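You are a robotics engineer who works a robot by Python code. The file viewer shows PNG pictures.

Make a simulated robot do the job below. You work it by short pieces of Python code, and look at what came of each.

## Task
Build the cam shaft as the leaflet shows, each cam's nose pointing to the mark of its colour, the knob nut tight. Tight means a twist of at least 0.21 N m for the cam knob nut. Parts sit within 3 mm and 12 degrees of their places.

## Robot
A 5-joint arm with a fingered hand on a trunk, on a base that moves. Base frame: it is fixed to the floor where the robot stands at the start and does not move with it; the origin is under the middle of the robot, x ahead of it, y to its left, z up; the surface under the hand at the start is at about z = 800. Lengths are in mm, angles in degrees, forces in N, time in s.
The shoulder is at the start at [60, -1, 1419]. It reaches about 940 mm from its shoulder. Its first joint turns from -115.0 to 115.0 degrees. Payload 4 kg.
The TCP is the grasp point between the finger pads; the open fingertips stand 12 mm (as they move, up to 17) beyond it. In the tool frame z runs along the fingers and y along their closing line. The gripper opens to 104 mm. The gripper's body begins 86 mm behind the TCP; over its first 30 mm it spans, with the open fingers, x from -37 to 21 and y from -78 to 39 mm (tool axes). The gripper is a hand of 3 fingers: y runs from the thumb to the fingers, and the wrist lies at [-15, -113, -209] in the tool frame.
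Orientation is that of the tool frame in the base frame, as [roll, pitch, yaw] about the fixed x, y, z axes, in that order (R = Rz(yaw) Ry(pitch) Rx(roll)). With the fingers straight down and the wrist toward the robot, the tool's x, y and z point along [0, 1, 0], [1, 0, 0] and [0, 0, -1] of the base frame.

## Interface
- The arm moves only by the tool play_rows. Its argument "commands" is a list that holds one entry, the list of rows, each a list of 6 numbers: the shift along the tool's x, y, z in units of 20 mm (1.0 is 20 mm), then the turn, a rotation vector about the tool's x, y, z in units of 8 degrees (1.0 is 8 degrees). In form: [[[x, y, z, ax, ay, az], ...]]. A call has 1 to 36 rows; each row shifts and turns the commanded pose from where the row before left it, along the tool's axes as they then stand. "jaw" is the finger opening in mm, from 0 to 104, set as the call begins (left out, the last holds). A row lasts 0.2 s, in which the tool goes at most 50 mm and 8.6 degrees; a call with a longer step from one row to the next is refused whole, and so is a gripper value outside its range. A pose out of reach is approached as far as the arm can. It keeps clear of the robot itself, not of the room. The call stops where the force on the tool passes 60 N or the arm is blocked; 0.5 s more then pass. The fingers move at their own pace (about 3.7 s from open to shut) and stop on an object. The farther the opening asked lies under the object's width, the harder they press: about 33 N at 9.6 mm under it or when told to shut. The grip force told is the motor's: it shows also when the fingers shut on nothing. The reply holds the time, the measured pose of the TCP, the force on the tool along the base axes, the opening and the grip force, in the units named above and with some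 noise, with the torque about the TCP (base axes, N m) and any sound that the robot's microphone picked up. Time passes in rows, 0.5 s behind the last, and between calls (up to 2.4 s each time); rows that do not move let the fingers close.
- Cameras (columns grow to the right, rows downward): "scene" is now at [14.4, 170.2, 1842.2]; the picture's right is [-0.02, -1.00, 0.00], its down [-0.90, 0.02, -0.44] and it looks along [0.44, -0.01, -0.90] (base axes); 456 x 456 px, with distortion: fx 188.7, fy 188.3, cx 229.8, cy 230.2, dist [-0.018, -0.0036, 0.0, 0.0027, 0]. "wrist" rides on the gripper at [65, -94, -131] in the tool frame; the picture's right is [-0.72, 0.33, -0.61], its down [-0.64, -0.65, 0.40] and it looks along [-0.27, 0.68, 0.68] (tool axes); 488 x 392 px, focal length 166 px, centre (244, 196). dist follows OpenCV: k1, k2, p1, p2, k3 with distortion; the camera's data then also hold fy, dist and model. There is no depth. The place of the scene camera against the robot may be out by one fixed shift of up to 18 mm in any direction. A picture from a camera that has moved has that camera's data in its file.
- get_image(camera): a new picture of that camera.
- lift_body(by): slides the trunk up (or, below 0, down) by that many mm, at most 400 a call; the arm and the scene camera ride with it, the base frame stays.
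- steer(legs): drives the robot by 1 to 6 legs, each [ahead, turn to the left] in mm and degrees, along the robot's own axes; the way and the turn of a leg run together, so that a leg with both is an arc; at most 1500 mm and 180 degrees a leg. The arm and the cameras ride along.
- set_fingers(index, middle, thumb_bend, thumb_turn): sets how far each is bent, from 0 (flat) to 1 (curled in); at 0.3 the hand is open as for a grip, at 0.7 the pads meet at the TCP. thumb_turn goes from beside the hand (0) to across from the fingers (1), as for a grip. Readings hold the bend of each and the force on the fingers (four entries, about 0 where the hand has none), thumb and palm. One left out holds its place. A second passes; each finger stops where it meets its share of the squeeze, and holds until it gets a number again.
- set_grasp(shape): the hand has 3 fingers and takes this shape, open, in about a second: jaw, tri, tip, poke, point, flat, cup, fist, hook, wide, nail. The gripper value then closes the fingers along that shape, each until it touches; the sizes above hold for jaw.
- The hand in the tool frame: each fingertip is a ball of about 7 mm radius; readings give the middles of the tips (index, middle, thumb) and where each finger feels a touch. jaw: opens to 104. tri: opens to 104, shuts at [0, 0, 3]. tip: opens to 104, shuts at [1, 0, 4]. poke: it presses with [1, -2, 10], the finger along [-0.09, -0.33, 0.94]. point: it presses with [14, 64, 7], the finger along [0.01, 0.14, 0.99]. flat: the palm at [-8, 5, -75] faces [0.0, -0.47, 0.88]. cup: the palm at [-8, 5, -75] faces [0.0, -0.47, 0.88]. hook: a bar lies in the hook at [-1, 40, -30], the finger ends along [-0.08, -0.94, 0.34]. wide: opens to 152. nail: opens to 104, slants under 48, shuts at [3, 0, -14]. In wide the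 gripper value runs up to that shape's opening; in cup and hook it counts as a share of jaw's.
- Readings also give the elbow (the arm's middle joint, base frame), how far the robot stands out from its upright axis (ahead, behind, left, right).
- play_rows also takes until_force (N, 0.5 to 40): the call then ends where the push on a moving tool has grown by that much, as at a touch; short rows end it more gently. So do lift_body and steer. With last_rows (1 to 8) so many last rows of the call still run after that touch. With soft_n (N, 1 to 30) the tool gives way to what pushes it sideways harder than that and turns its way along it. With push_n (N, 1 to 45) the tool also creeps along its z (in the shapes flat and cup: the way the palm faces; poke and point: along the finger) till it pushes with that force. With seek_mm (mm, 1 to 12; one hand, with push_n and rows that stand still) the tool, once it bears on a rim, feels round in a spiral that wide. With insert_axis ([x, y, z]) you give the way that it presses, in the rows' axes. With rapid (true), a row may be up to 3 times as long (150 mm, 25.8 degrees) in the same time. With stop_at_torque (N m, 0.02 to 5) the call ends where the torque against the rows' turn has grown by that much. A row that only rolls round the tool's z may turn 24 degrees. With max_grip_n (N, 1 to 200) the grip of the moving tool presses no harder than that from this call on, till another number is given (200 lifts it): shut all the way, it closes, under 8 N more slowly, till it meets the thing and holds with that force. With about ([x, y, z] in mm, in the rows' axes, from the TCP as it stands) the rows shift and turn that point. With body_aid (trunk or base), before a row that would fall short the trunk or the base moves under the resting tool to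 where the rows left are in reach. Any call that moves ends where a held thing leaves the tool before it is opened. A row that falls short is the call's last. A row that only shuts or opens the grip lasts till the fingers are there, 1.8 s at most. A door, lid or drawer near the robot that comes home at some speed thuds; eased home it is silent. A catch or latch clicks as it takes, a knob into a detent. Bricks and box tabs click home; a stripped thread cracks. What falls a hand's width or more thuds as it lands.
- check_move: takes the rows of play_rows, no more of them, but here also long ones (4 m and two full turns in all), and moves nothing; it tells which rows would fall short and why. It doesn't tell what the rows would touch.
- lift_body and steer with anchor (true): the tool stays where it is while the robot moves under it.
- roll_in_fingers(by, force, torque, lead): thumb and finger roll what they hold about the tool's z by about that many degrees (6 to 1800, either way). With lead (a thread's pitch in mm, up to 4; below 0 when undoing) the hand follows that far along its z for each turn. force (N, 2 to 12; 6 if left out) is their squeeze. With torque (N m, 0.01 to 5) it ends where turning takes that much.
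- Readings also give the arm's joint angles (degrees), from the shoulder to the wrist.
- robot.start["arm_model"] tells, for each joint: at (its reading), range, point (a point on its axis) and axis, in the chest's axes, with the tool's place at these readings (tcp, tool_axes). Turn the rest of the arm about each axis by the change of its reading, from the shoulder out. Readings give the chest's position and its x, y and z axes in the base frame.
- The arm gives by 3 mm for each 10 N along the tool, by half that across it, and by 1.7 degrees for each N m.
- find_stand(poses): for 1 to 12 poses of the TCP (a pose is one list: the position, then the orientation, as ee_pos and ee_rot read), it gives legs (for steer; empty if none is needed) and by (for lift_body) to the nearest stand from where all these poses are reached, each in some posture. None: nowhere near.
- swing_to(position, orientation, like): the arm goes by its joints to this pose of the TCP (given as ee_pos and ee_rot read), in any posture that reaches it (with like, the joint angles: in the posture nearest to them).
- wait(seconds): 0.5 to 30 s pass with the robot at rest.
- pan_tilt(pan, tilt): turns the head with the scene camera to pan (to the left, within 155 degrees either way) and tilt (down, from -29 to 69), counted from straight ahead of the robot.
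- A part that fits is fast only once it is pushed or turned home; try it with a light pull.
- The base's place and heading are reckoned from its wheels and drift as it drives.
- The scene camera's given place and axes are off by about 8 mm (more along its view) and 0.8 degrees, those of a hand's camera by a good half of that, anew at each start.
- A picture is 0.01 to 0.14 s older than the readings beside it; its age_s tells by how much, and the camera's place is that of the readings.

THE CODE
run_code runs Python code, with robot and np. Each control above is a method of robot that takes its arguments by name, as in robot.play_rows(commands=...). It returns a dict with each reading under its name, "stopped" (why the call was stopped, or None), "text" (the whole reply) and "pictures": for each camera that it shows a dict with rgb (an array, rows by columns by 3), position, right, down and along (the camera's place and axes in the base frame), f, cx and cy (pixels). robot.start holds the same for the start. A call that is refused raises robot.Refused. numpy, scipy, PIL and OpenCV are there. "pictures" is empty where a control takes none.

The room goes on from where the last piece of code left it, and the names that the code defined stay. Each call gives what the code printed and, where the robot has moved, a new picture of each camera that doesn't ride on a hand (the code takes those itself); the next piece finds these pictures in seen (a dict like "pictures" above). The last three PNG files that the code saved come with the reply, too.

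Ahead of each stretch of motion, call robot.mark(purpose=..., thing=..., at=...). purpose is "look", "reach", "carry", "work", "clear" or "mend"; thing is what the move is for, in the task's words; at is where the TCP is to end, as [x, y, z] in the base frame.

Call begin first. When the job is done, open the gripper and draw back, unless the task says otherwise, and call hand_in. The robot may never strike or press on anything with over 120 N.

Request:
begin()

```text
The code runs in /workdir/runs/start0.
time: 0.0
ee_pos: [345.0, 22.6, 955.5]
ee_rot: [151.8, -2.1, 90.6]
force: [-0.6, 0.6, 0.7]
ft_torque: [0.01, -0.02, 0.01]
grip_width: 103.8
finger_force: 0.1
shape: jaw
bend: [0.3, 0.3, 0.3, 0.97]
finger forces: [0.0, 0.0, 0.0, 0.1, 0.0, 0.1]
fingertips: [[6.0, 58.1, 2.3], [-12.0, 58.6, 4.3], [0.3, -58.5, 2.3]]
joint angles: [-1.5, 96.7, 0.0, 133.2, 0.0, -115.2, 2.3]
elbow: [393.3, 8.0, 1339.3]
trunk travel left (down, up): [-932.0, 58.0]
robot x, y, heading: [0.4, -4.1, -0.1]
stands out: [464.0, 286.0, 326.0, 326.0]
chest position: [-0.3, -1.7, 1419.3]
chest axes: [[1.0, 0.0, 0.0], [0.0, 1.0, -0.0001], [0.0, 0.0001, 1.0]]
head pan, tilt: [-1.1, 64.0]
at 0 s; pictures: scene
```

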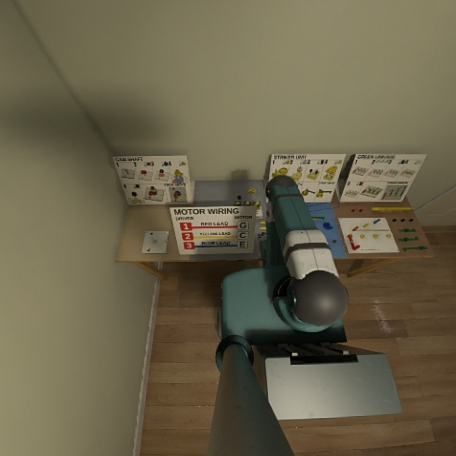

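```python
from PIL import Image
import cv2
print({k:v for k,v in robot.start.items() if k not in('pictures','text')})
def save(p,name,box=None,s=3):
    im=Image.fromarray(p['rgb'] if isinstance(p,dict) else p)
    if box: im=im.crop(box)
    im=im.resize((int(im.width*s),int(im.height*s)),Image.BICUBIC); im.save(name)
r=robot.get_image(camera='scene'); ps=r['pictures']['scene']
print({k:v for k,v in ps.items() if k!='rgb'})
r=robot.get_image(camera='wrist'); pw=r['pictures']['wrist']
print({k:v for k,v in pw.items() if k!='rgb'})
save(ps,'a.png',(100,130,300,280),6)
save(ps,'b.png',(256,130,456,280),6)
save(pw,'c.png',None,2.5)
```

```text
{'stopped': None, 'time': 0.0, 'ee_pos': [345.0, 22.6, 955.5], 'ee_rot': [151.8, -2.1, 90.6], 'force': [-0.6, 0.6, 0.7], 'ft_torque': [0.01, -0.02, 0.01], 'grip_width': 103.8, 'finger_force': 0.1, 'shape': 'jaw', 'bend': [0.3, 0.3, 0.3, 0.97], 'finger forces': [0.0, 0.0, 0.0, 0.1, 0.0, 0.1], 'fingertips': [[6.0, 58.1, 2.3], [-12.0, 58.6, 4.3], [0.3, -58.5, 2.3]], 'joint angles': [-1.5, 96.7, 0.0, 133.2, 0.0, -115.2, 2.3], 'elbow': [393.3, 8.0, 1339.3], 'trunk travel left (down, up)': [-932.0, 58.0], 'robot x, y, heading': [0.4, -4.1, -0.1], 'stands out': [464.0, 286.0, 326.0, 326.0], 'chest position': [-0.3, -1.7, 1419.3], 'chest axes': [[1.0, 0.0, 0.0], [0.0, 1.0, -0.0001], [0.0, 0.0001, 1.0]], 'head pan, tilt': [-1.1, 64.0], 'arm_model': {'at': [-1.48, 96.7, 0.0, 133.17, 0.0, -115.15, 2.34], 'range': [[-112.0, 112.0], [-18.0, 155.0], [0.0, 0.0], [2.0, 147.0], [0.0, 0.0], [-115.0, 115.0], [-172.0, 172.0]], 'point': [[60.0, -0.1, -99.9], [60.0, -0.1, 0.1], [161.0, 2.5, -11.8], [392.6, 8.5, -76.6], [329.9, 6.9, -178.3], [145.6, 2.1, -333.8], [209.2, 3.8, -363.0]], 'axis': [[0.0, 0.0001, -1.0], [-0.0258, 0.9997, 0.0001], [0.0, 0.0, 0.0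], [-0.0258, 0.9997, 0.0001], [0.0, 0.0, 0.0], [-0.0258, 0.9997, 0.0001], [0.9082, 0.0235, -0.418]], 'slides': [False, False, False, False, False, False, False], 'tcp': [344.5, 23.8, -463.6], 'tool_axes': [[-0.0088, 0.9993, 0.0372], [0.8808, -0.0099, 0.4734], [0.4734, 0.0369, -0.8801]]}}
{'position': array([  14.4,  170.2, 1842.2]), 'right': array([-1.930e-02, -9.998e-01,  1.000e-04]), 'down': array([-0.8987,  0.0173, -0.4382]), 'along': array([ 0.4381, -0.0085, -0.8989]), 'f': 188.7, 'cx': 229.8, 'cy': 230.2, 'fy': 188.3, 'dist': array([-0.018 , -0.0036,  0.    ,  0.0027,  0.    ]), 'model': 'radial', 'age_s': 0.022}
{'position': array([ 199.2,   83.9, 1028.7]), 'right': array([ 0.0027, -0.7447,  0.6674]), 'down': array([-0.3785, -0.6185, -0.6886]), 'along': array([ 0.9256, -0.2507, -0.2835]), 'f': 166.0, 'cx': 244.0, 'cy': 196.0, 'age_s': 0.033}
at 0 s; pictures: a.png, b.png, c.png
```

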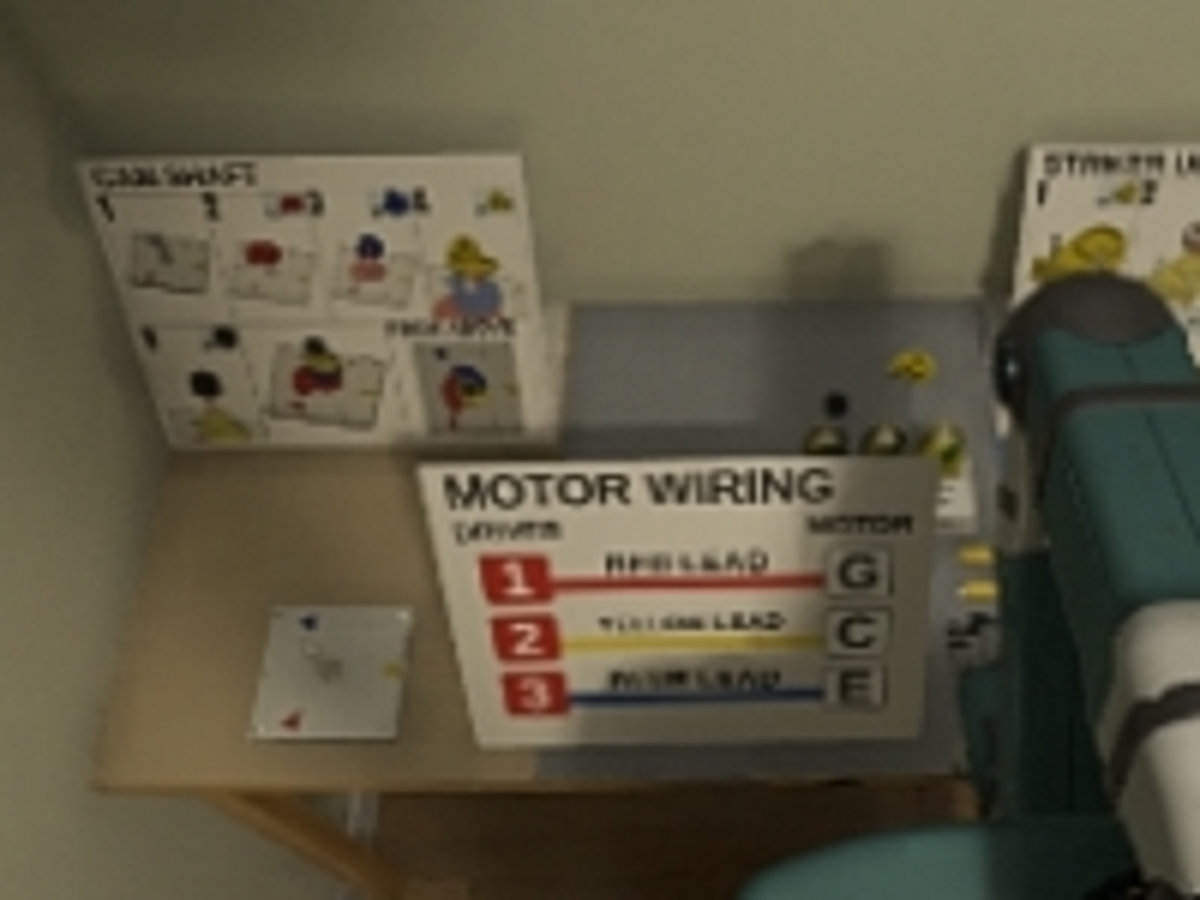

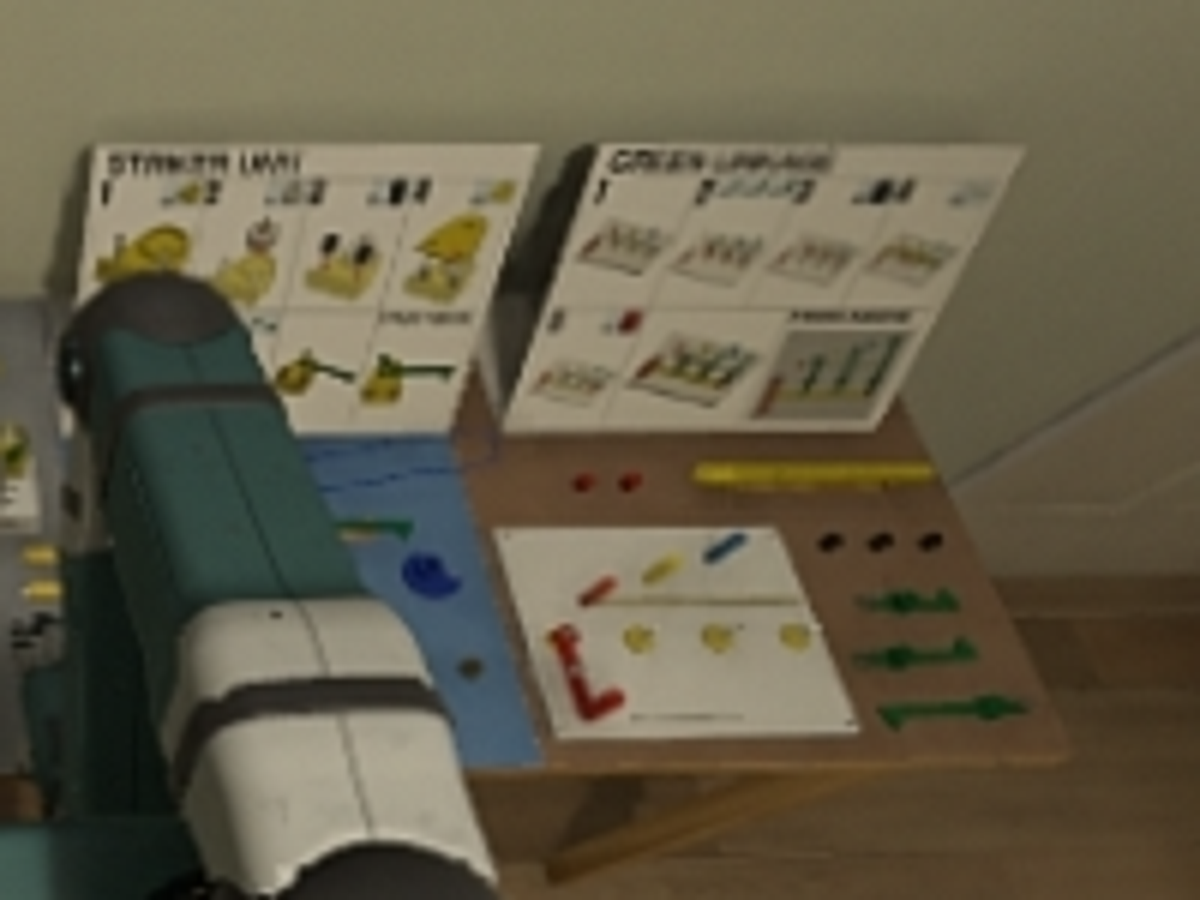

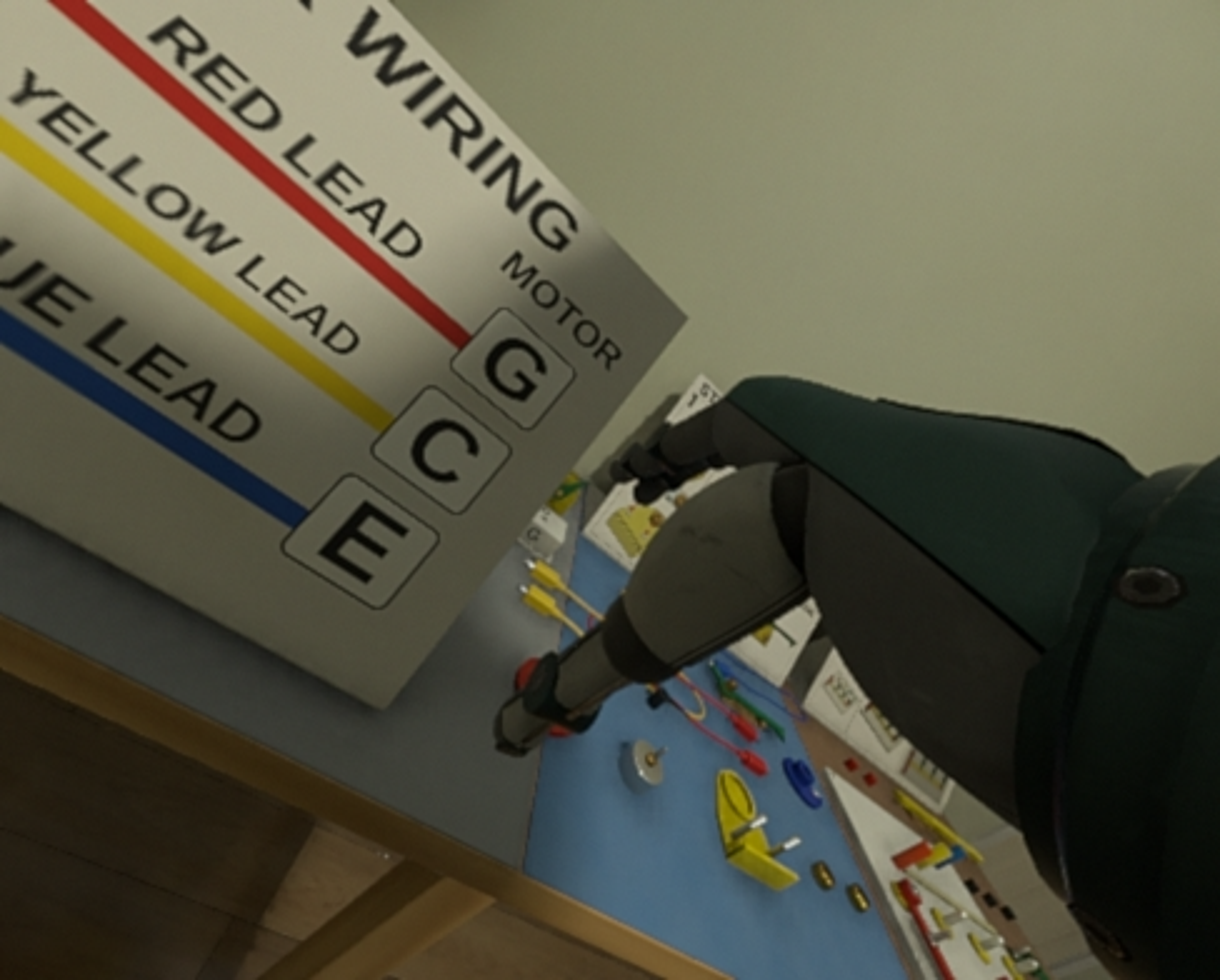

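```python
from scipy.spatial.transform import Rotation as Rot
np.set_printoptions(precision=2,suppress=True,linewidth=160)
def grab(cam,n=6):
    acc=None
    for i in range(n):
        p=robot.get_image(camera=cam)['pictures'][cam]
        acc=p['rgb'].astype(float) if acc is None else acc+p['rgb']
    p=dict(p); p['rgbf']=acc/n; p['rgb']=np.clip(acc/n+.5,0,255).astype(np.uint8); return p
def K(p): return np.array([[p['f'],0,p['cx']],[0,p.get('fy',p['f']),p['cy']],[0,0,1.]])
def Rc(p): return np.array([p['right'],p['down'],p['along']]).T
def ray(p,u,v):
    d=np.array(p.get('dist',np.zeros(5)),float)
    x=cv2.undistortPoints(np.array([[[u,v]]],float),K(p),d)[0,0]
    w=Rc(p)@np.array([x[0],x[1],1]); return w/np.linalg.norm(w)
def onz(p,u,v,z=800):
    w=ray(p,u,v); o=np.array(p['position']); return o+w*(z-o[2])/w[2]
def proj(p,X):
    X=np.atleast_2d(np.array(X,float)); c=(X-p['position'])@Rc(p)
    d=np.array(p.get('dist',np.zeros(5)),float)
    return cv2.projectPoints(c,np.zeros(3),np.zeros(3),K(p),d)[0][:,0]
def ortho(p,x0,x1,y0,y1,z=800,s=1.0):
    xs=np.arange(x1,x0,-1/s); ys=np.arange(y1,y0,-1/s)
    Y,X=np.meshgrid(ys,xs); P=np.stack([X,Y,np.full_like(X,z)],-1).reshape(-1,3)
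    uv=proj(p,P).reshape(len(xs),len(ys),2).astype(np.float32)
    dep=((P-p['position'])@np.array(p['along'])).reshape(len(xs),len(ys))
    uv[dep<=0]=-100
    return cv2.remap(p['rgb'],uv[...,0],uv[...,1],cv2.INTER_CUBIC)
S0=grab('scene',10); W0=grab('wrist',6)
r=robot.get_image(camera='scene'); print(r['text'])
def A(x,y): return 100+x/6-.5,130+y/6-.5
def B(x,y): return 256+x/6-.5,130+y/6-.5
for n,uv in dict(plate=A(330,668),pl1=A(272,606),pl2=A(412,606),pl3=A(396,738),pl4=A(250,738),yel=A(912,365),knob=A(835,403),blue=B(430,575),tabL=A(92,788),tabR=B(1065,760),back=A(700,300),sign1=A(482,745),sign2=A(918,738),leaf1=A(172,447),leaf2=A(555,440),str=B(450,432),mb=A(310,622),my=A(394,668),mr=A(291,720)).items():
    print(n,onz(S0,*uv))
print('red',onz(W0,535/2.5,700/2.5),'blue',onz(W0,800/2.5,783/2.5),'signcorner',onz(W0,385/2.5,710/2.5))
def tri(obs):
    Am=np.zeros((3,3));b=np.zeros(3)
    for p,u,v in obs:
        w=ray(p,u,v);M=np.eye(3)-np.outer(w,w);Am+=M;b+=M@np.array(p['position'])
    X=np.linalg.solve(Am,b)
    return X,[float(np.linalg.norm(proj(p,X)[0]-[u,v])) for p,u,v in obs]
print('signtop',tri([(S0,*A(940,457)),(W0,688/2.5,318/2.5)]))
print('signbot',tri([(S0,*A(918,738)),(W0,385/2.5,710/2.5)]))
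print('strikertop',tri([(S0,*A(1033,146)),(W0,702/2.5,375/2.5)]))
print('blue',tri([(S0,*B(430,575)),(W0,800/2.5,783/2.5)]))
save(S0,'a.png',(105,148,200,212),12)
save(S0,'b.png',None,2.5)
save(W0,'c.png',(180,180,420,392),5)
```

```text
taken
plate [459.83 614.68 800.  ]
pl1 [530.39 685.86 800.  ]
pl2 [527.6  540.45 800.  ]
pl3 [384.6  538.47 800.  ]
pl4 [386.98 682.05 800.  ]
yel [824.08   5.96 800.  ]
knob [772.78  95.94 800.  ]
blue [ 544.5  -446.65  800.  ]
tabL [338.68 826.54 800.  ]
tabR [  329.35 -1026.52   800.  ]
back [924.72 249.51 800.  ]
sign1 [376.   453.71 800.  ]
sign2 [375.43  31.39 800.  ]
leaf1 [729.73 833.91 800.  ]
leaf2 [729.36 407.16 800.  ]
str [ 722.49 -513.2   800.  ]
mb [511.36 643.28 800.  ]
my [458.66 550.03 800.  ]
mr [405.   644.76 800.  ]
red [422.13 -46.5  800.  ] blue [ 524.23 -422.83  800.  ] signcorner [362.96  44.33 800.  ]
signtop (array([ 523.33,   37.76, 1067.43]), [1.2337831266641526, 3.2779194205802824])
signbot (array([388.15,  32.42, 764.51]), [0.9728177972451525, 3.6562921814015183])
strikertop (array([ 876.79,  -81.29, 1065.35]), [0.8003534043177433, 1.1195631691168149])
blue (array([ 549.69, -457.09,  784.34]), [0.481677802423364, 1.2056586802157883])
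at 0 s; pictures: a.png, b.png, c.png
```

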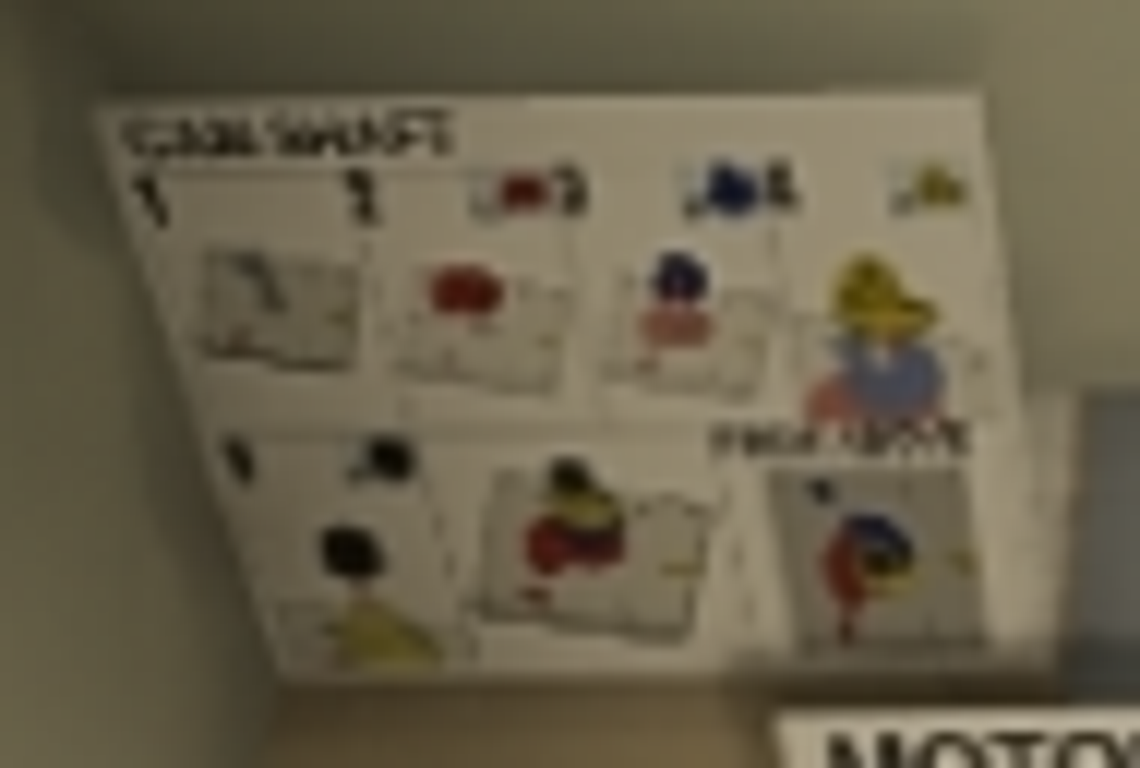

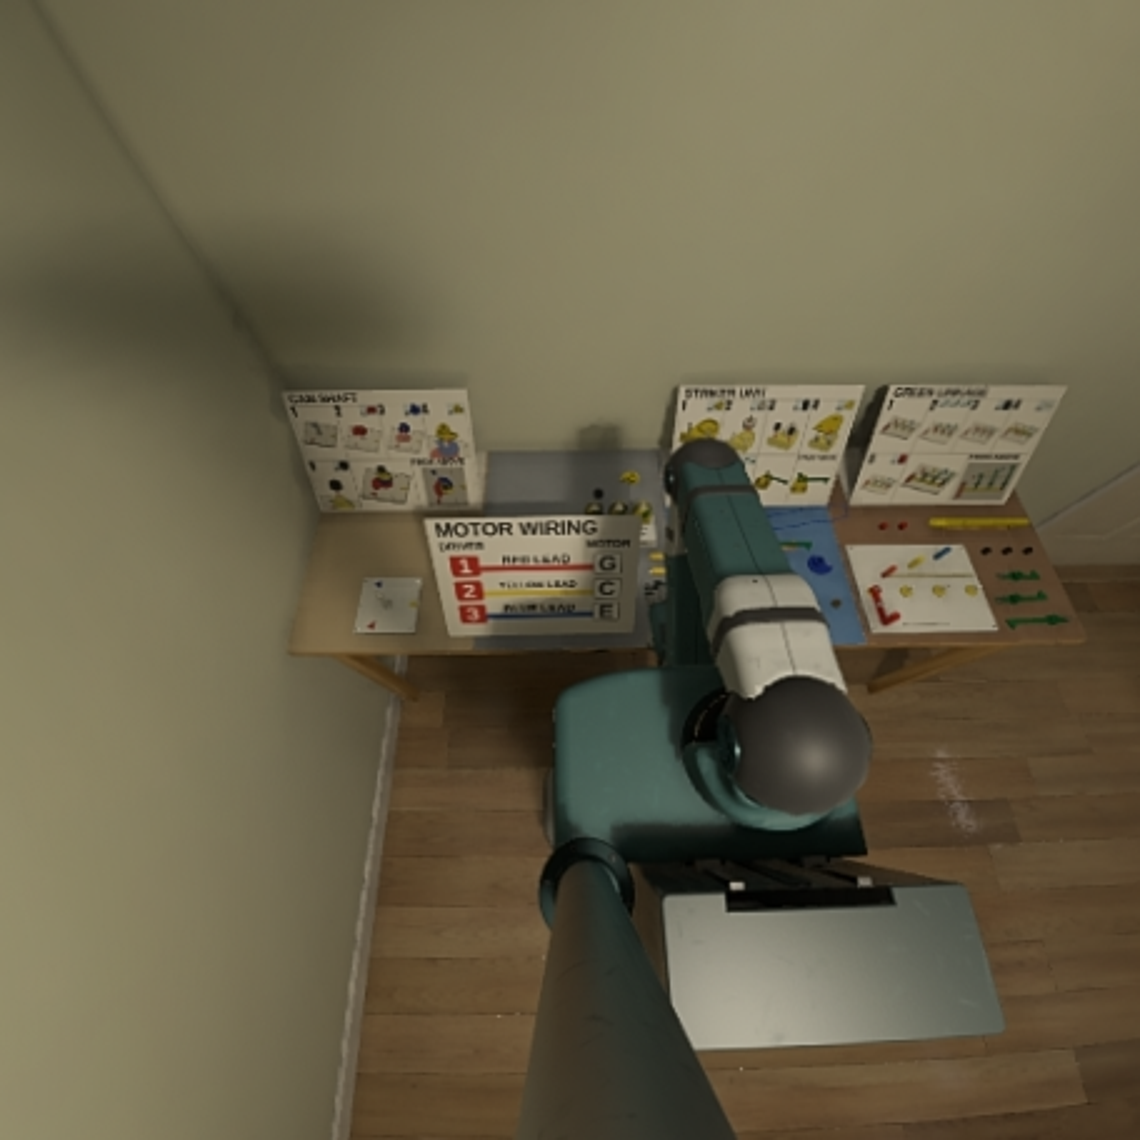

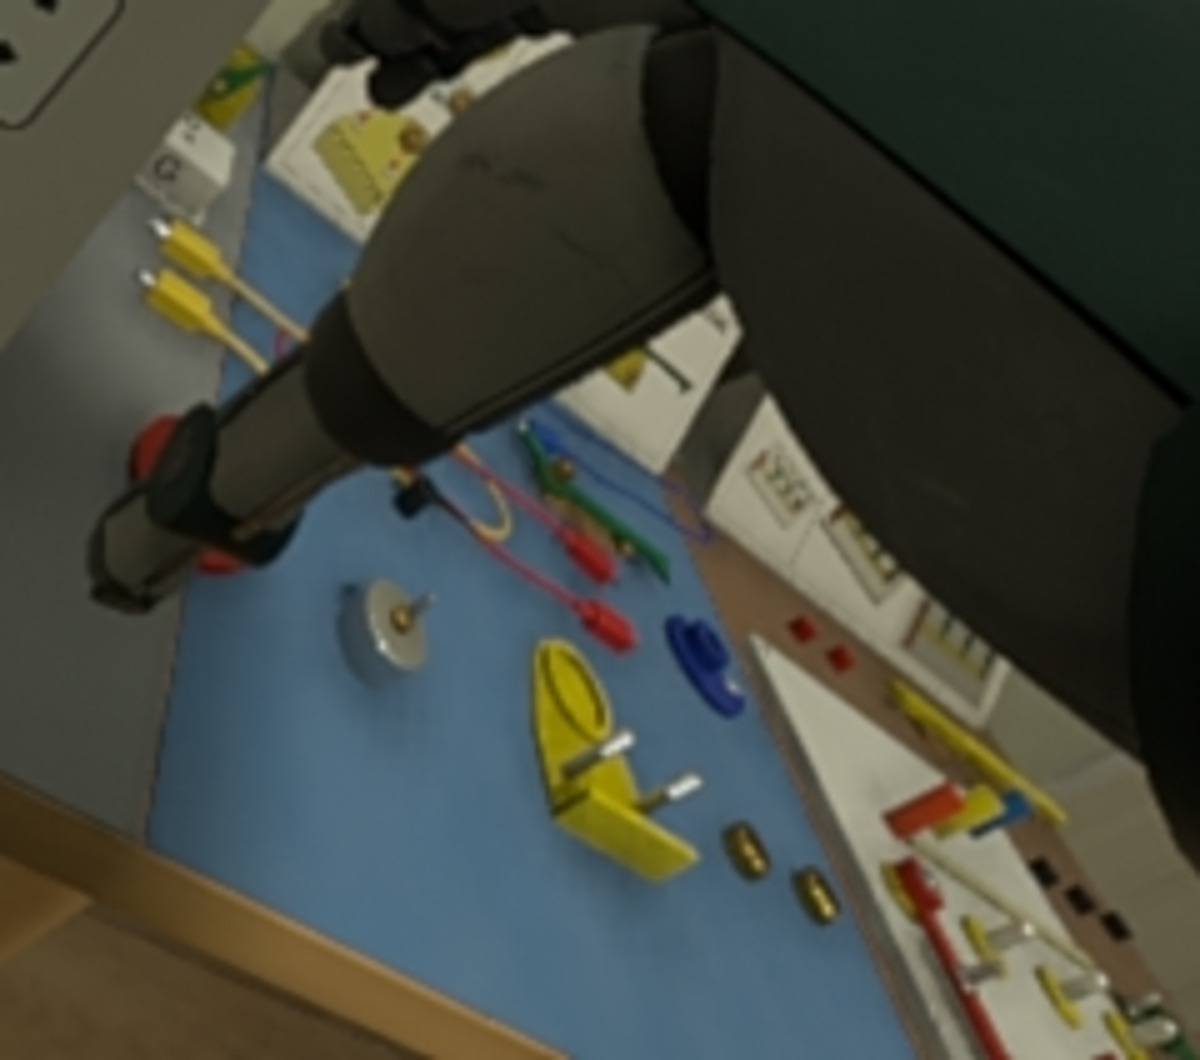

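```python
AM=robot.start['arm_model']
from scipy.optimize import least_squares
def fk(q,full=False):
    R=np.eye(3);t=np.zeros(3);pts=[]
    for i in range(7):
        ax=np.array(AM['axis'][i]);p=np.array(AM['point'][i])
        pts.append(R@p+t)
        if np.linalg.norm(ax)<.5: continue
        Ri=Rot.from_rotvec(ax/np.linalg.norm(ax)*np.radians(q[i]-AM['at'][i])).as_matrix()
        t=R@(p-Ri@p)+t;R=R@Ri
    T=Rot.from_matrix(np.array(AM['tool_axes']).T).as_matrix()
    if full: return R@np.array(AM['tcp'])+t,R@T,np.array(pts)
    return R@np.array(AM['tcp'])+t,R@T
def RR(e): return Rot.from_euler('xyz',e,degrees=True).as_matrix()
def EE(R): return Rot.from_matrix(R).as_euler('xyz',degrees=True)
p,R,pts=fk([0,0,0,0,0,0,0],True);print(p,R,pts)
p,R,pts=fk(AM['at'],True); print('axis in tool',R.T@np.array(AM['axis'][6]), R.T@(pts[5]-p), R.T@(pts[6]-p))
st=robot.start
def rows_from(poses,p0,R0):
    rows=[]
    for p,R in poses:
        rows.append(list(R0.T@(p-p0)/20)+list(Rot.from_matrix(R0.T@R).as_rotvec(degrees=True)/8))
        p0,R0=p,R
    return [[float(x) for x in r] for r in rows]
p0=np.array(st['ee_pos']);R0=RR(st['ee_rot'])
for yaw in (80,90,110,140):
    r=robot.check_move(commands=[rows_from([(np.array([440,-55,880.]),RR([180,0,yaw]))],p0,R0)])
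    print(yaw,r['text'])
for pose in ([440,-55,800,180,0,80],[440,-55,800,180,0,130],[465,620,820,180,0,146],[835,3,800,180,0,90]):
    print(robot.find_stand(poses=[pose])['text'])
def C(x,y): return x/2.5-.5,y/2.5-.5
print('wall',onz(S0,*C(405,700),0),onz(S0,*C(352,1130),0))
print('legs',onz(S0,*C(412,695),0),onz(S0,*C(872,690),0))
for z in (300,400,500,600):
    print(z,[onz(S0,*C(*uv),z) for uv in ((662,897),(962,885),(1003,1030),(700,1048),(545,800))])
for z in (1200,1250,1300):
    print(z,[onz(S0,*C(*uv),z) for uv in ((555,710),(650,668),(555,850),(865,852))])
```

```text
[ 95.13  14.88 929.58] [[ 0.  -0.8  0.6]
 [ 1.   0.  -0. ]
 [ 0.   0.6  0.8]] [[ 60.    -0.1  -99.9 ]
 [ 60.    -0.1    0.1 ]
 [ 60.03  -0.12 101.83]
 [ 97.36  -0.13 339.49]
 [ 60.03  -0.13 452.99]
 [ 59.96  -0.21 694.17]
 [ 59.88  -0.16 764.18]]
axis in tool [-0.   0.6  0.8] [ -15.11 -113.53 -209.19] [ -15.06  -71.35 -153.33]
80 would fall short: row 1 (row 1: the arm can't take that pose from this posture; short by 121.0 mm and 24.0 degrees; another posture of the arm reaches the last pose; with body_aid the robot looks for a place from which the rows are in reach)
fingertips at the last pose, as now bent (base frame): [[498.0, -59.0, 877.0], [496.0, -76.0, 876.0], [381.0, -45.0, 878.0]]
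90 would fall short: row 1 (row 1: the arm can't take that pose from this posture; short by 139.0 mm and 27.0 degrees; no clear posture reaches the last pose from here; with body_aid the robot looks for a place from which the rows are in reach)
fingertips at the last pose, as now bent (base frame): [[497.0, -49.0, 877.0], [498.0, -66.0, 876.0], [380.0, -55.0, 878.0]]
110 would fall short: row 1 (row 1: joint 4 at its end (1 is at the shoulder); short by 142.0 mm and 34.0 degrees; no clear posture reaches the last pose from here; with body_aid the robot looks for a place from which the rows are in reach)
fingertips at the last pose, as now bent (base frame): [[492.0, -30.0, 877.0], [499.0, -45.0, 876.0], [384.0, -75.0, 878.0]]
140 would fall short: row 1 (row 1: joint 4 at its end (1 is at the shoulder); short by 143.0 mm and 57.0 degrees; no clear posture reaches the last pose from here; with body_aid the robot looks for a place from which the rows are in reach)
fingertips at the last pose, as now bent (base frame): [[472.0, -7.0, 877.0], [486.0, -17.0, 876.0], [401.0, -100.0, 878.0]]
legs: []
by: 0.0
legs: None
by: None
legs: [[0.0, 56.3], [270.4, 0.0], [0.0, -56.3]]
by: 0.0
legs: []
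by: -400.0
wall [393.04 825.07   0.  ] [-829.61  829.38    0.  ]
legs [411.96 800.24   0.  ] [ 396.7  -992.92    0.  ]
300 [array([-220.05,  -60.81,  300.  ]), array([-217.1 , -903.43,  300.  ]), array([-542.04, -901.81,  300.  ]), array([-544.07, -124.14,  300.  ]), array([ 29.93, 261.88, 300.  ])]
400 [array([-204.84,  -45.83,  400.  ]), array([-202.09, -833.81,  400.  ]), array([-505.96, -832.3 ,  400.  ]), array([-507.85, -105.05,  400.  ]), array([ 28.92, 255.93, 400.  ])]
500 [array([-189.64,  -30.85,  500.  ]), array([-187.08, -764.19,  500.  ]), array([-469.88, -762.78,  500.  ]), array([-471.64,  -85.97,  500.  ]), array([ 27.92, 249.99, 500.  ])]
600 [array([-174.44,  -15.87,  600.  ]), array([-172.07, -694.58,  600.  ]), array([-433.8 , -693.27,  600.  ]), array([-435.43,  -66.88,  600.  ]), array([ 26.91, 244.04, 600.  ])]
1200 [array([ 129.97,  195.73, 1200.  ]), array([ 184.64,   64.21, 1200.  ]), array([ -33.57,  196.24, 1200.  ]), array([ -44.14, -171.71, 1200.  ])]
1250 [array([ 120.97,  193.75, 1250.  ]), array([ 171.39,   72.46, 1250.  ]), array([ -29.84,  194.21, 1250.  ]), array([ -39.59, -145.09, 1250.  ])]
1300 [array([ 111.97,  191.76, 1300.  ]), array([ 158.13,   80.71, 1300.  ]), array([ -26.1 ,  192.18, 1300.  ]), array([ -35.03, -118.47, 1300.  ])]
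at 0 s; pictures: scene
```

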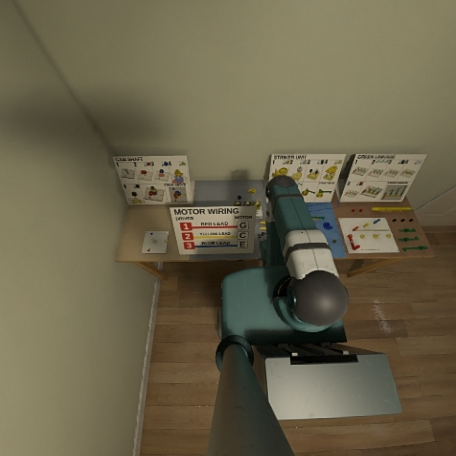

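```python
ST=dict(robot.start)
def chest(s=None):
    s=s or ST
    return np.array(s['chest position']),Rot.from_matrix(np.array(s['chest axes']).T).as_matrix()
_,R00=fk([0]*7); PITCH0=180-np.degrees(np.arctan2(R00[0,2],R00[2,2])); print(PITCH0)
def fkw(q,ch=None,full=False):
    c,Rch=ch or chest(); o=fk(q,True)
    if full: return c+Rch@o[0],Rch@o[1],c+o[2]@Rch.T
    return c+Rch@o[0],Rch@o[1]
def ik(p,tilt=0,roll=0,ch=None):
    # tilt>0: fingers lean forward (away from the robot)
    ch=ch or chest(); l=ch[1].T@(np.array(p,float)-ch[0])
    def Q(x): return [x[0],x[1],0,x[2],0,PITCH0-tilt-x[1]-x[2],roll]
    s=least_squares(lambda x:fk(Q(x))[0]-l,[-np.degrees(np.arctan2(l[1],l[0]-60)),70,100],bounds=([-180,-60,13],[180,200,180]))
    q=np.array(Q(s.x)); return q,fkw(q,ch)[1],float(np.linalg.norm(s.fun))
def cur():
    q=ST['joint angles']; return np.array(list(ST['ee_pos'])+[PITCH0-q[1]-q[3]-q[5],q[6]])
def show(r):
    print('t',r['time'],'stop',r['stopped'],'pos',r['ee_pos'],'rot',r['ee_rot'],'F',r['force'],'T',r['ft_torque'],'w',r['grip_width'],'ff',r['finger_force'],r['finger forces'])
    print('   q',r['joint angles'],'tips',r['fingertips'],'chest',r['chest position'],'base',r['robot x, y, heading'])
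def upd(r,full=False):
    ST.update({k:v for k,v in r.items() if k!='pictures'})
    if full: print(r['text'])
    else: show(r)
    return r
from scipy.interpolate import PchipInterpolator
def plan(wps,step=35,ang=6,ease=True,start=None):
    s0=cur() if start is None else np.array(start,float)
    W=np.array([s0]+[list(w)+[0]*(5-len(w)) for w in wps],float)
    d=np.r_[0,np.cumsum(np.maximum(np.linalg.norm(np.diff(W*[1,1,1,4,4],axis=0),axis=1),1e-3))]
    f=PchipInterpolator(d,W)
    us=np.linspace(0,d[-1],40); P=f(us); Rs=[ik(w[:3],w[3],w[4])[1] for w in P]
    cost=np.r_[0,np.cumsum([max(np.linalg.norm(P[i+1,:3]-P[i,:3])/step,np.degrees(Rot.from_matrix(Rs[i].T@Rs[i+1]).magnitude())/ang,1e-6) for i in range(39)])]
    n=int(np.ceil(cost[-1]-1e-3))+(2 if ease else 0); n=max(n,1)
    wts=np.ones(n)
    if ease and n>=3: wts[0]=.45;wts[-1]=.3
    if ease and n>=5: wts[1]=.85;wts[-2]=.7
    cs=np.cumsum(wts)/wts.sum()*cost[-1]
    out=[]
    for w in f(np.interp(cs,cost,us)):
        q,R,e=ik(w[:3],w[3],w[4]); out.append((w[:3],R,q,e))
    rng=np.array(AM['range'])
    for w,R,q,e in out:
        if e>.5 or (q<rng[:,0]-.3).any() or (q>rng[:,1]+.3).any(): print('LIMIT',w,q,e)
    rows=rows_from([(o[0],o[1]) for o in out],np.array(ST['ee_pos']),RR(ST['ee_rot']))
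    return rows,out
rows,out=plan([[432,-58,880]])
for o in out: print(o[0],EE(o[1]),o[2])
print(robot.check_move(commands=[rows])['text'])
```

```text
143.01341922304664
[350.9   17.13 950.38] [153.62  -1.92  89.54] [  -0.5    95.09    0.    132.87    0.   -111.33    2.14]
[362.21   6.66 940.56] [157.3   -1.59  87.6 ] [   1.47   92.21    0.    132.15    0.   -104.06    1.84]
[375.76  -5.9  928.81] [161.71  -1.22  85.51] [  3.64  88.99   0.   130.76   0.   -95.04   1.49]
[389.54 -18.67 916.84] [166.19  -0.87  83.63] [  5.66  86.09   0.   128.7    0.   -85.59   1.12]
[403.53 -31.63 904.71] [170.74  -0.54  81.94] [  7.54  83.67   0.   125.9    0.   -75.83   0.75]
[417.69 -44.75 892.42] [175.34  -0.25  80.45] [  9.27  81.86   0.   122.34   0.   -65.84   0.38]
[427.69 -54.01 883.74] [178.6   -0.07  79.5 ] [ 10.41  81.     0.   119.36   0.   -58.74   0.11]
[432. -58. 880.] [180.    -0.    79.12] [ 10.88  80.74   0.   117.96   0.   -55.69   0.  ]
every row is in reach
fingertips at the last pose, as now bent (base frame): [[490.0, -63.0, 877.0], [487.0, -80.0, 876.0], [374.0, -47.0, 878.0]]
at 0 s; pictures: scene
```

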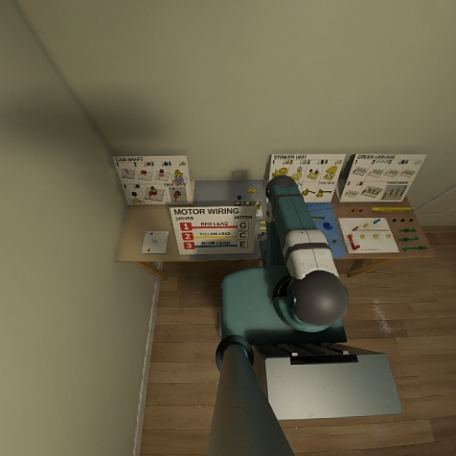

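```python
robot.mark(purpose='reach',thing='red cam',at=[432,-58,880])
r=upd(robot.play_rows(commands=[rows]),True)
W1=grab('wrist',6);S1=grab('scene',6)
save(W1,'a.png',None,2.5)
u,v=proj(W1,[432,-58,785])[0]
save(W1,'b.png',(int(u-60),int(v-60),int(u+60),int(v+60)),9);print(int(u-60),int(v-60))
save(S1,'c.png',(200,150,350,280),7)
```

```text
time: 2.1
ee_pos: [431.7, -58.6, 881.8]
ee_rot: [179.9, 0.0, 79.0]
force: [0.1, -0.7, 0.2]
ft_torque: [0.01, -0.01, 0.02]
grip_width: 103.5
finger_force: 0.0
shape: jaw
bend: [0.3, 0.3, 0.3, 0.97]
finger forces: [0.1, 0.0, 0.0, 0.0, 0.1, 0.1]
fingertips: [[6.0, 58.1, 2.3], [-12.0, 58.6, 4.3], [0.3, -58.5, 2.3]]
joint angles: [11.1, 80.6, 0.0, 118.2, 0.0, -56.0, 0.0]
elbow: [394.0, -64.6, 1437.6]
joints allow a turn about the tool's z of: [0.0, 0.0]
trunk travel left (down, up): [-932.0, 58.0]
robot x, y, heading: [0.4, -4.1, -0.1]
stands out: [506.0, 286.0, 326.0, 326.0]
chest position: [-0.3, -1.8, 1419.3]
chest axes: [[1.0, 0.0, 0.0], [0.0, 1.0, -0.0001], [0.0, 0.0001, 1.0]]
head pan, tilt: [-1.1, 64.0]
139 185
at 2 s; pictures: scene, a.png, b.png, c.png
```

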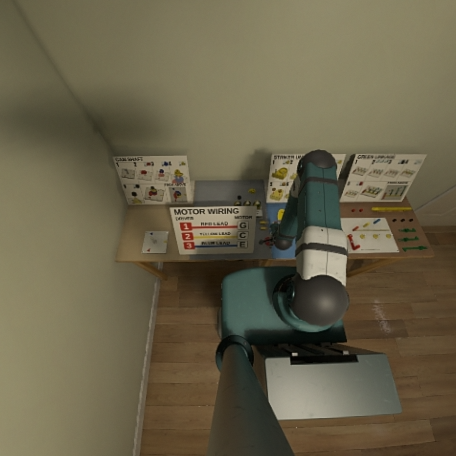

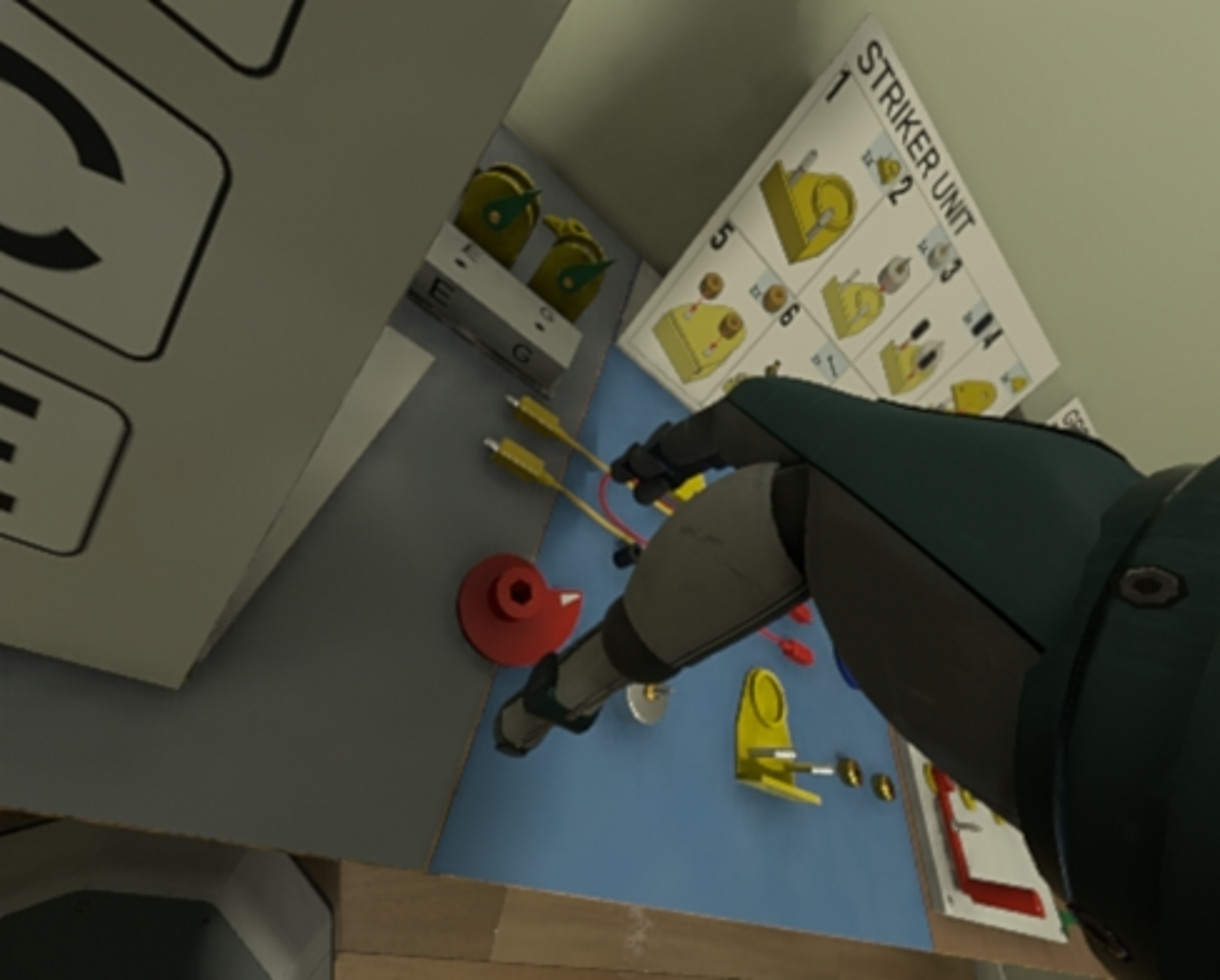

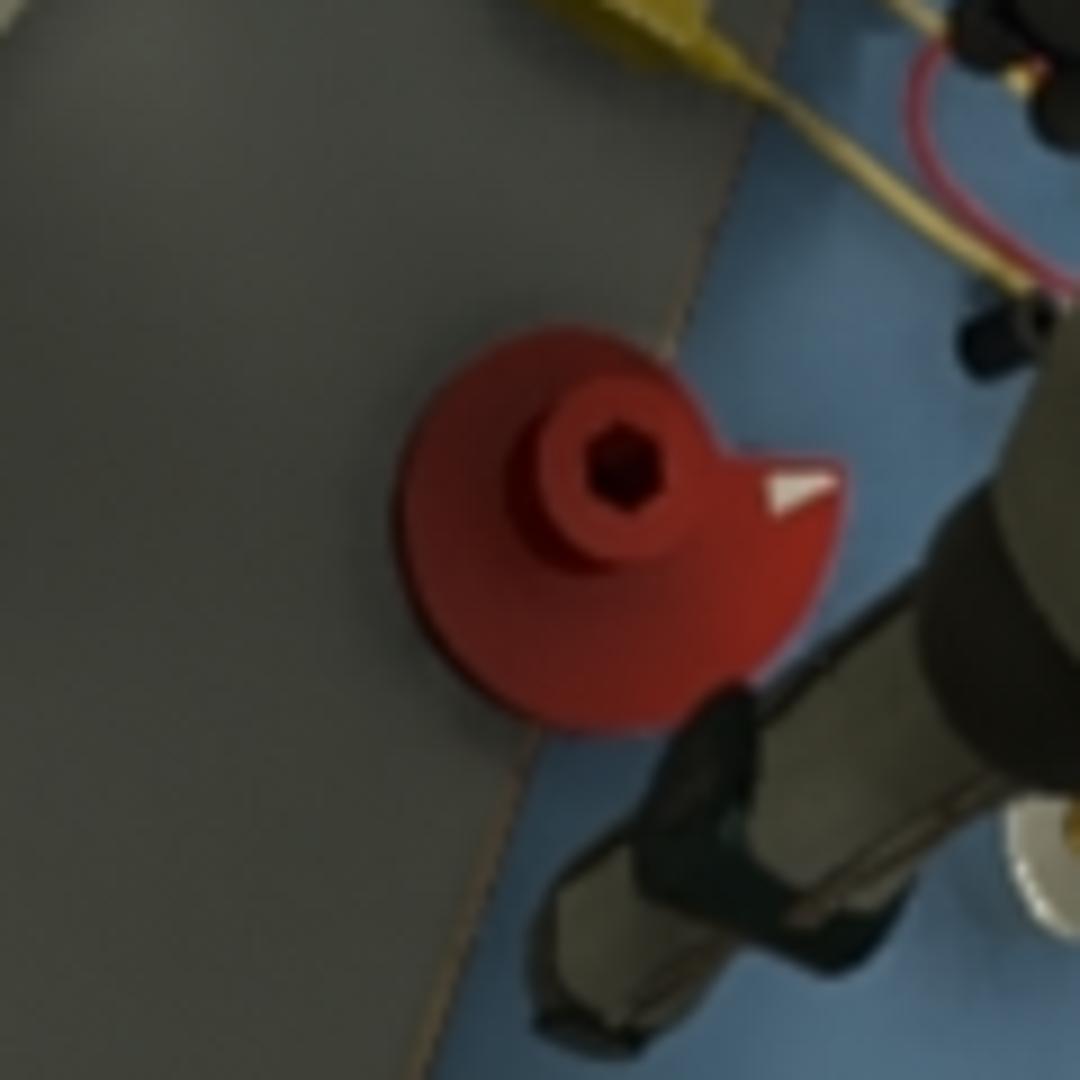

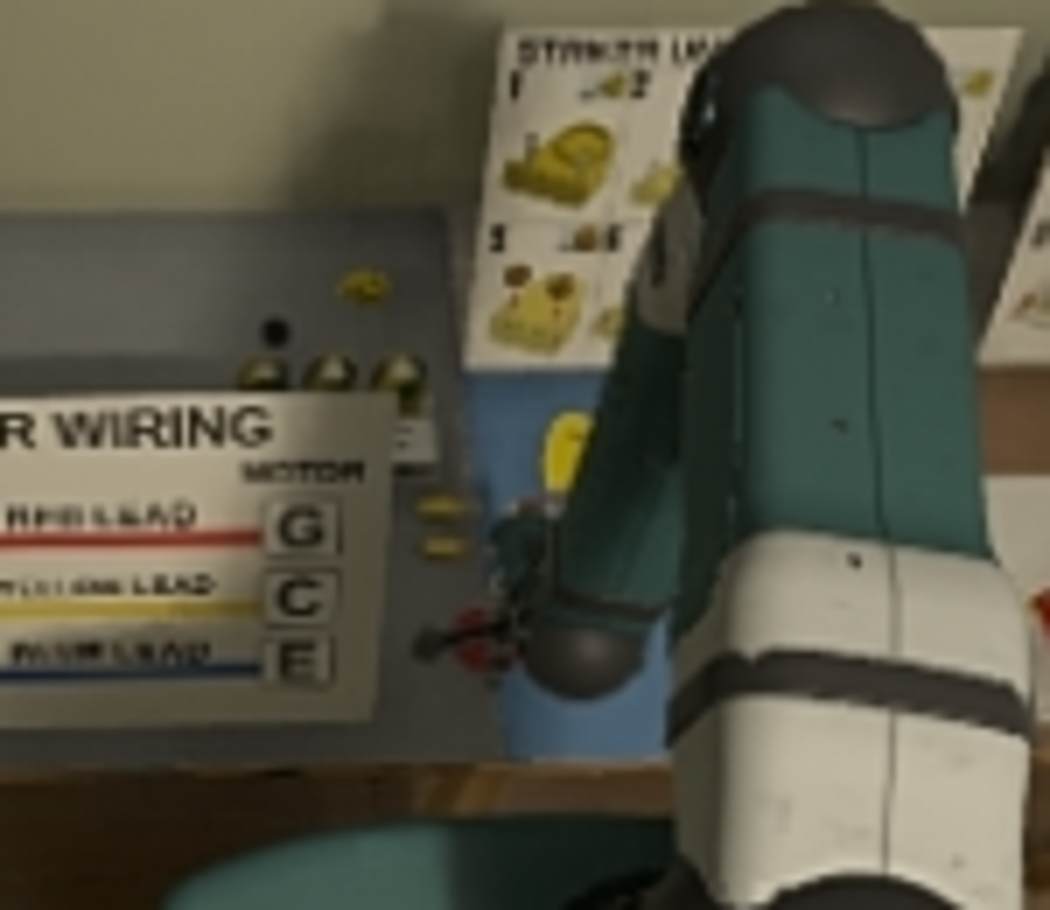

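```python
from PIL import ImageDraw
def zoom(p,u,v,h=20,s=12,gam=1.0,marks=None):
    u0,v0=int(round(u))-h,int(round(v))-h
    src=p.get('rgbf',p['rgb']).astype(np.float32)
    M=np.array([[1/s,0,u0+.5/s-.5],[0,1/s,v0+.5/s-.5]])
    a=cv2.warpAffine(src,M,(2*h*s,2*h*s),flags=cv2.INTER_CUBIC|cv2.WARP_INVERSE_MAP)
    a=(np.clip(a/255,0,1)**gam*255).astype(np.uint8)
    im=Image.fromarray(a);d=ImageDraw.Draw(im)
    stp=5 if h<=25 else 10
    for k in range(2*h):
        if (u0+k)%stp==0: d.line([((k+.5)*s,0),((k+.5)*s,6)],fill='white');d.text(((k+.5)*s-8,7),str(u0+k),fill='white')
        if (v0+k)%stp==0: d.line([(0,(k+.5)*s),(6,(k+.5)*s)],fill='white');d.text((8,(k+.5)*s-5),str(v0+k),fill='white')
    if marks is not None:
        for m in marks:
            x,y=(m[0]-u0+.5)*s,(m[1]-v0+.5)*s; d.ellipse([x-1.2,y-1.2,x+1.2,y+1.2],fill=(0,255,255))
    return im
def tile(ims,name,nc=3):
    w=max(i.width for i in ims);h=max(i.height for i in ims)
    o=Image.new('RGB',(w*min(nc,len(ims)),h*((len(ims)+nc-1)//nc)))
    for k,i in enumerate(ims): o.paste(i,(k%nc*w,k//nc*h))
    o.save(name)
def oim(p,cx,cy,z,h=60,s=6,gam=1.0,grid=10,marks=None):
    a=ortho(p,cx-h,cx+h,cy-h,cy+h,z,s);a=((a/255.)**gam*255).astype(np.uint8)
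    im=Image.fromarray(a);d=ImageDraw.Draw(im)
    for x in np.arange(np.ceil((cx-h)/grid)*grid,cx+h,grid):
        d.text((0,(cx+h-x)*s-5),str(int(x)),fill='white')
        for y in np.arange(np.ceil((cy-h)/grid)*grid,cy+h,grid):
            X,Y=(cy+h-y)*s,(cx+h-x)*s; d.point([(X,Y),(X+1,Y),(X-1,Y),(X,Y+1),(X,Y-1)],fill=(0,255,0))
    for y in np.arange(np.ceil((cy-h)/grid)*grid,cy+h,grid): d.text(((cy+h-y)*s-8,0),str(int(y)),fill='white')
    if marks is not None:
        for m in marks:
            X,Y=(cy+h-m[1])*s,(cx+h-m[0])*s; d.ellipse([X-1.2,Y-1.2,X+1.2,Y+1.2],fill=(0,255,255))
    return im
print('matcorner',tri([(W0,*C(525,873)),(W1,*C(430,871))]))
print('signbot',tri([(W0,*C(385,710)),(W1,*C(178,688))]))
print('strikerBL',tri([(W0,*C(582,533)),(W1,*C(617,343))]))
print('strikertop',tri([(W0,*C(702,375)),(W1,*C(870,12))]))
print('plug',tri([(W0,*C(522,588)),(W1,*C(489,443))]))
tile([oim(W0,540,-150,785,250,1.3,grid=50),oim(W1,540,-150,785,250,1.3,grid=50)],'a.png')
oim(W1,445,-60,790,60,8,.7).save('b.png')
Rt=RR(ST['ee_rot']);tips=np.array(ST['ee_pos'])+np.array(ST['fingertips'])@Rt.T
uv=proj(W1,tips)
tile([zoom(W1,*uv[0],25,12,.5,uv),zoom(W1,*uv[2],25,12,.5,uv)],'c.png')
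print(Rt.T@(W1['position']-ST['ee_pos']),Rt.T@Rc(W1))
```

```text
matcorner (array([325.18, -61.84, 798.08]), [0.3396996707064638, 0.46132044547484186])
signbot (array([360.25,  45.98, 804.16]), [0.027848435310718418, 0.01983660395521145])
strikerBL (array([743.39, -76.  , 783.42]), [0.037691699605462876, 0.09447358397843374])
strikertop (array([ 817.56,  -60.84, 1062.58]), [0.2973574557774087, 0.6819540519460292])
plug (array([519.97,  -5.87, 803.56]), [0.10172481668389087, 0.11989136819612917])
[  64.43  -94.91 -131.47] [[-0.72 -0.64 -0.27]
 [ 0.33 -0.65  0.68]
 [-0.61  0.4   0.68]]
at 2 s; pictures: a.png, b.png, c.png
```

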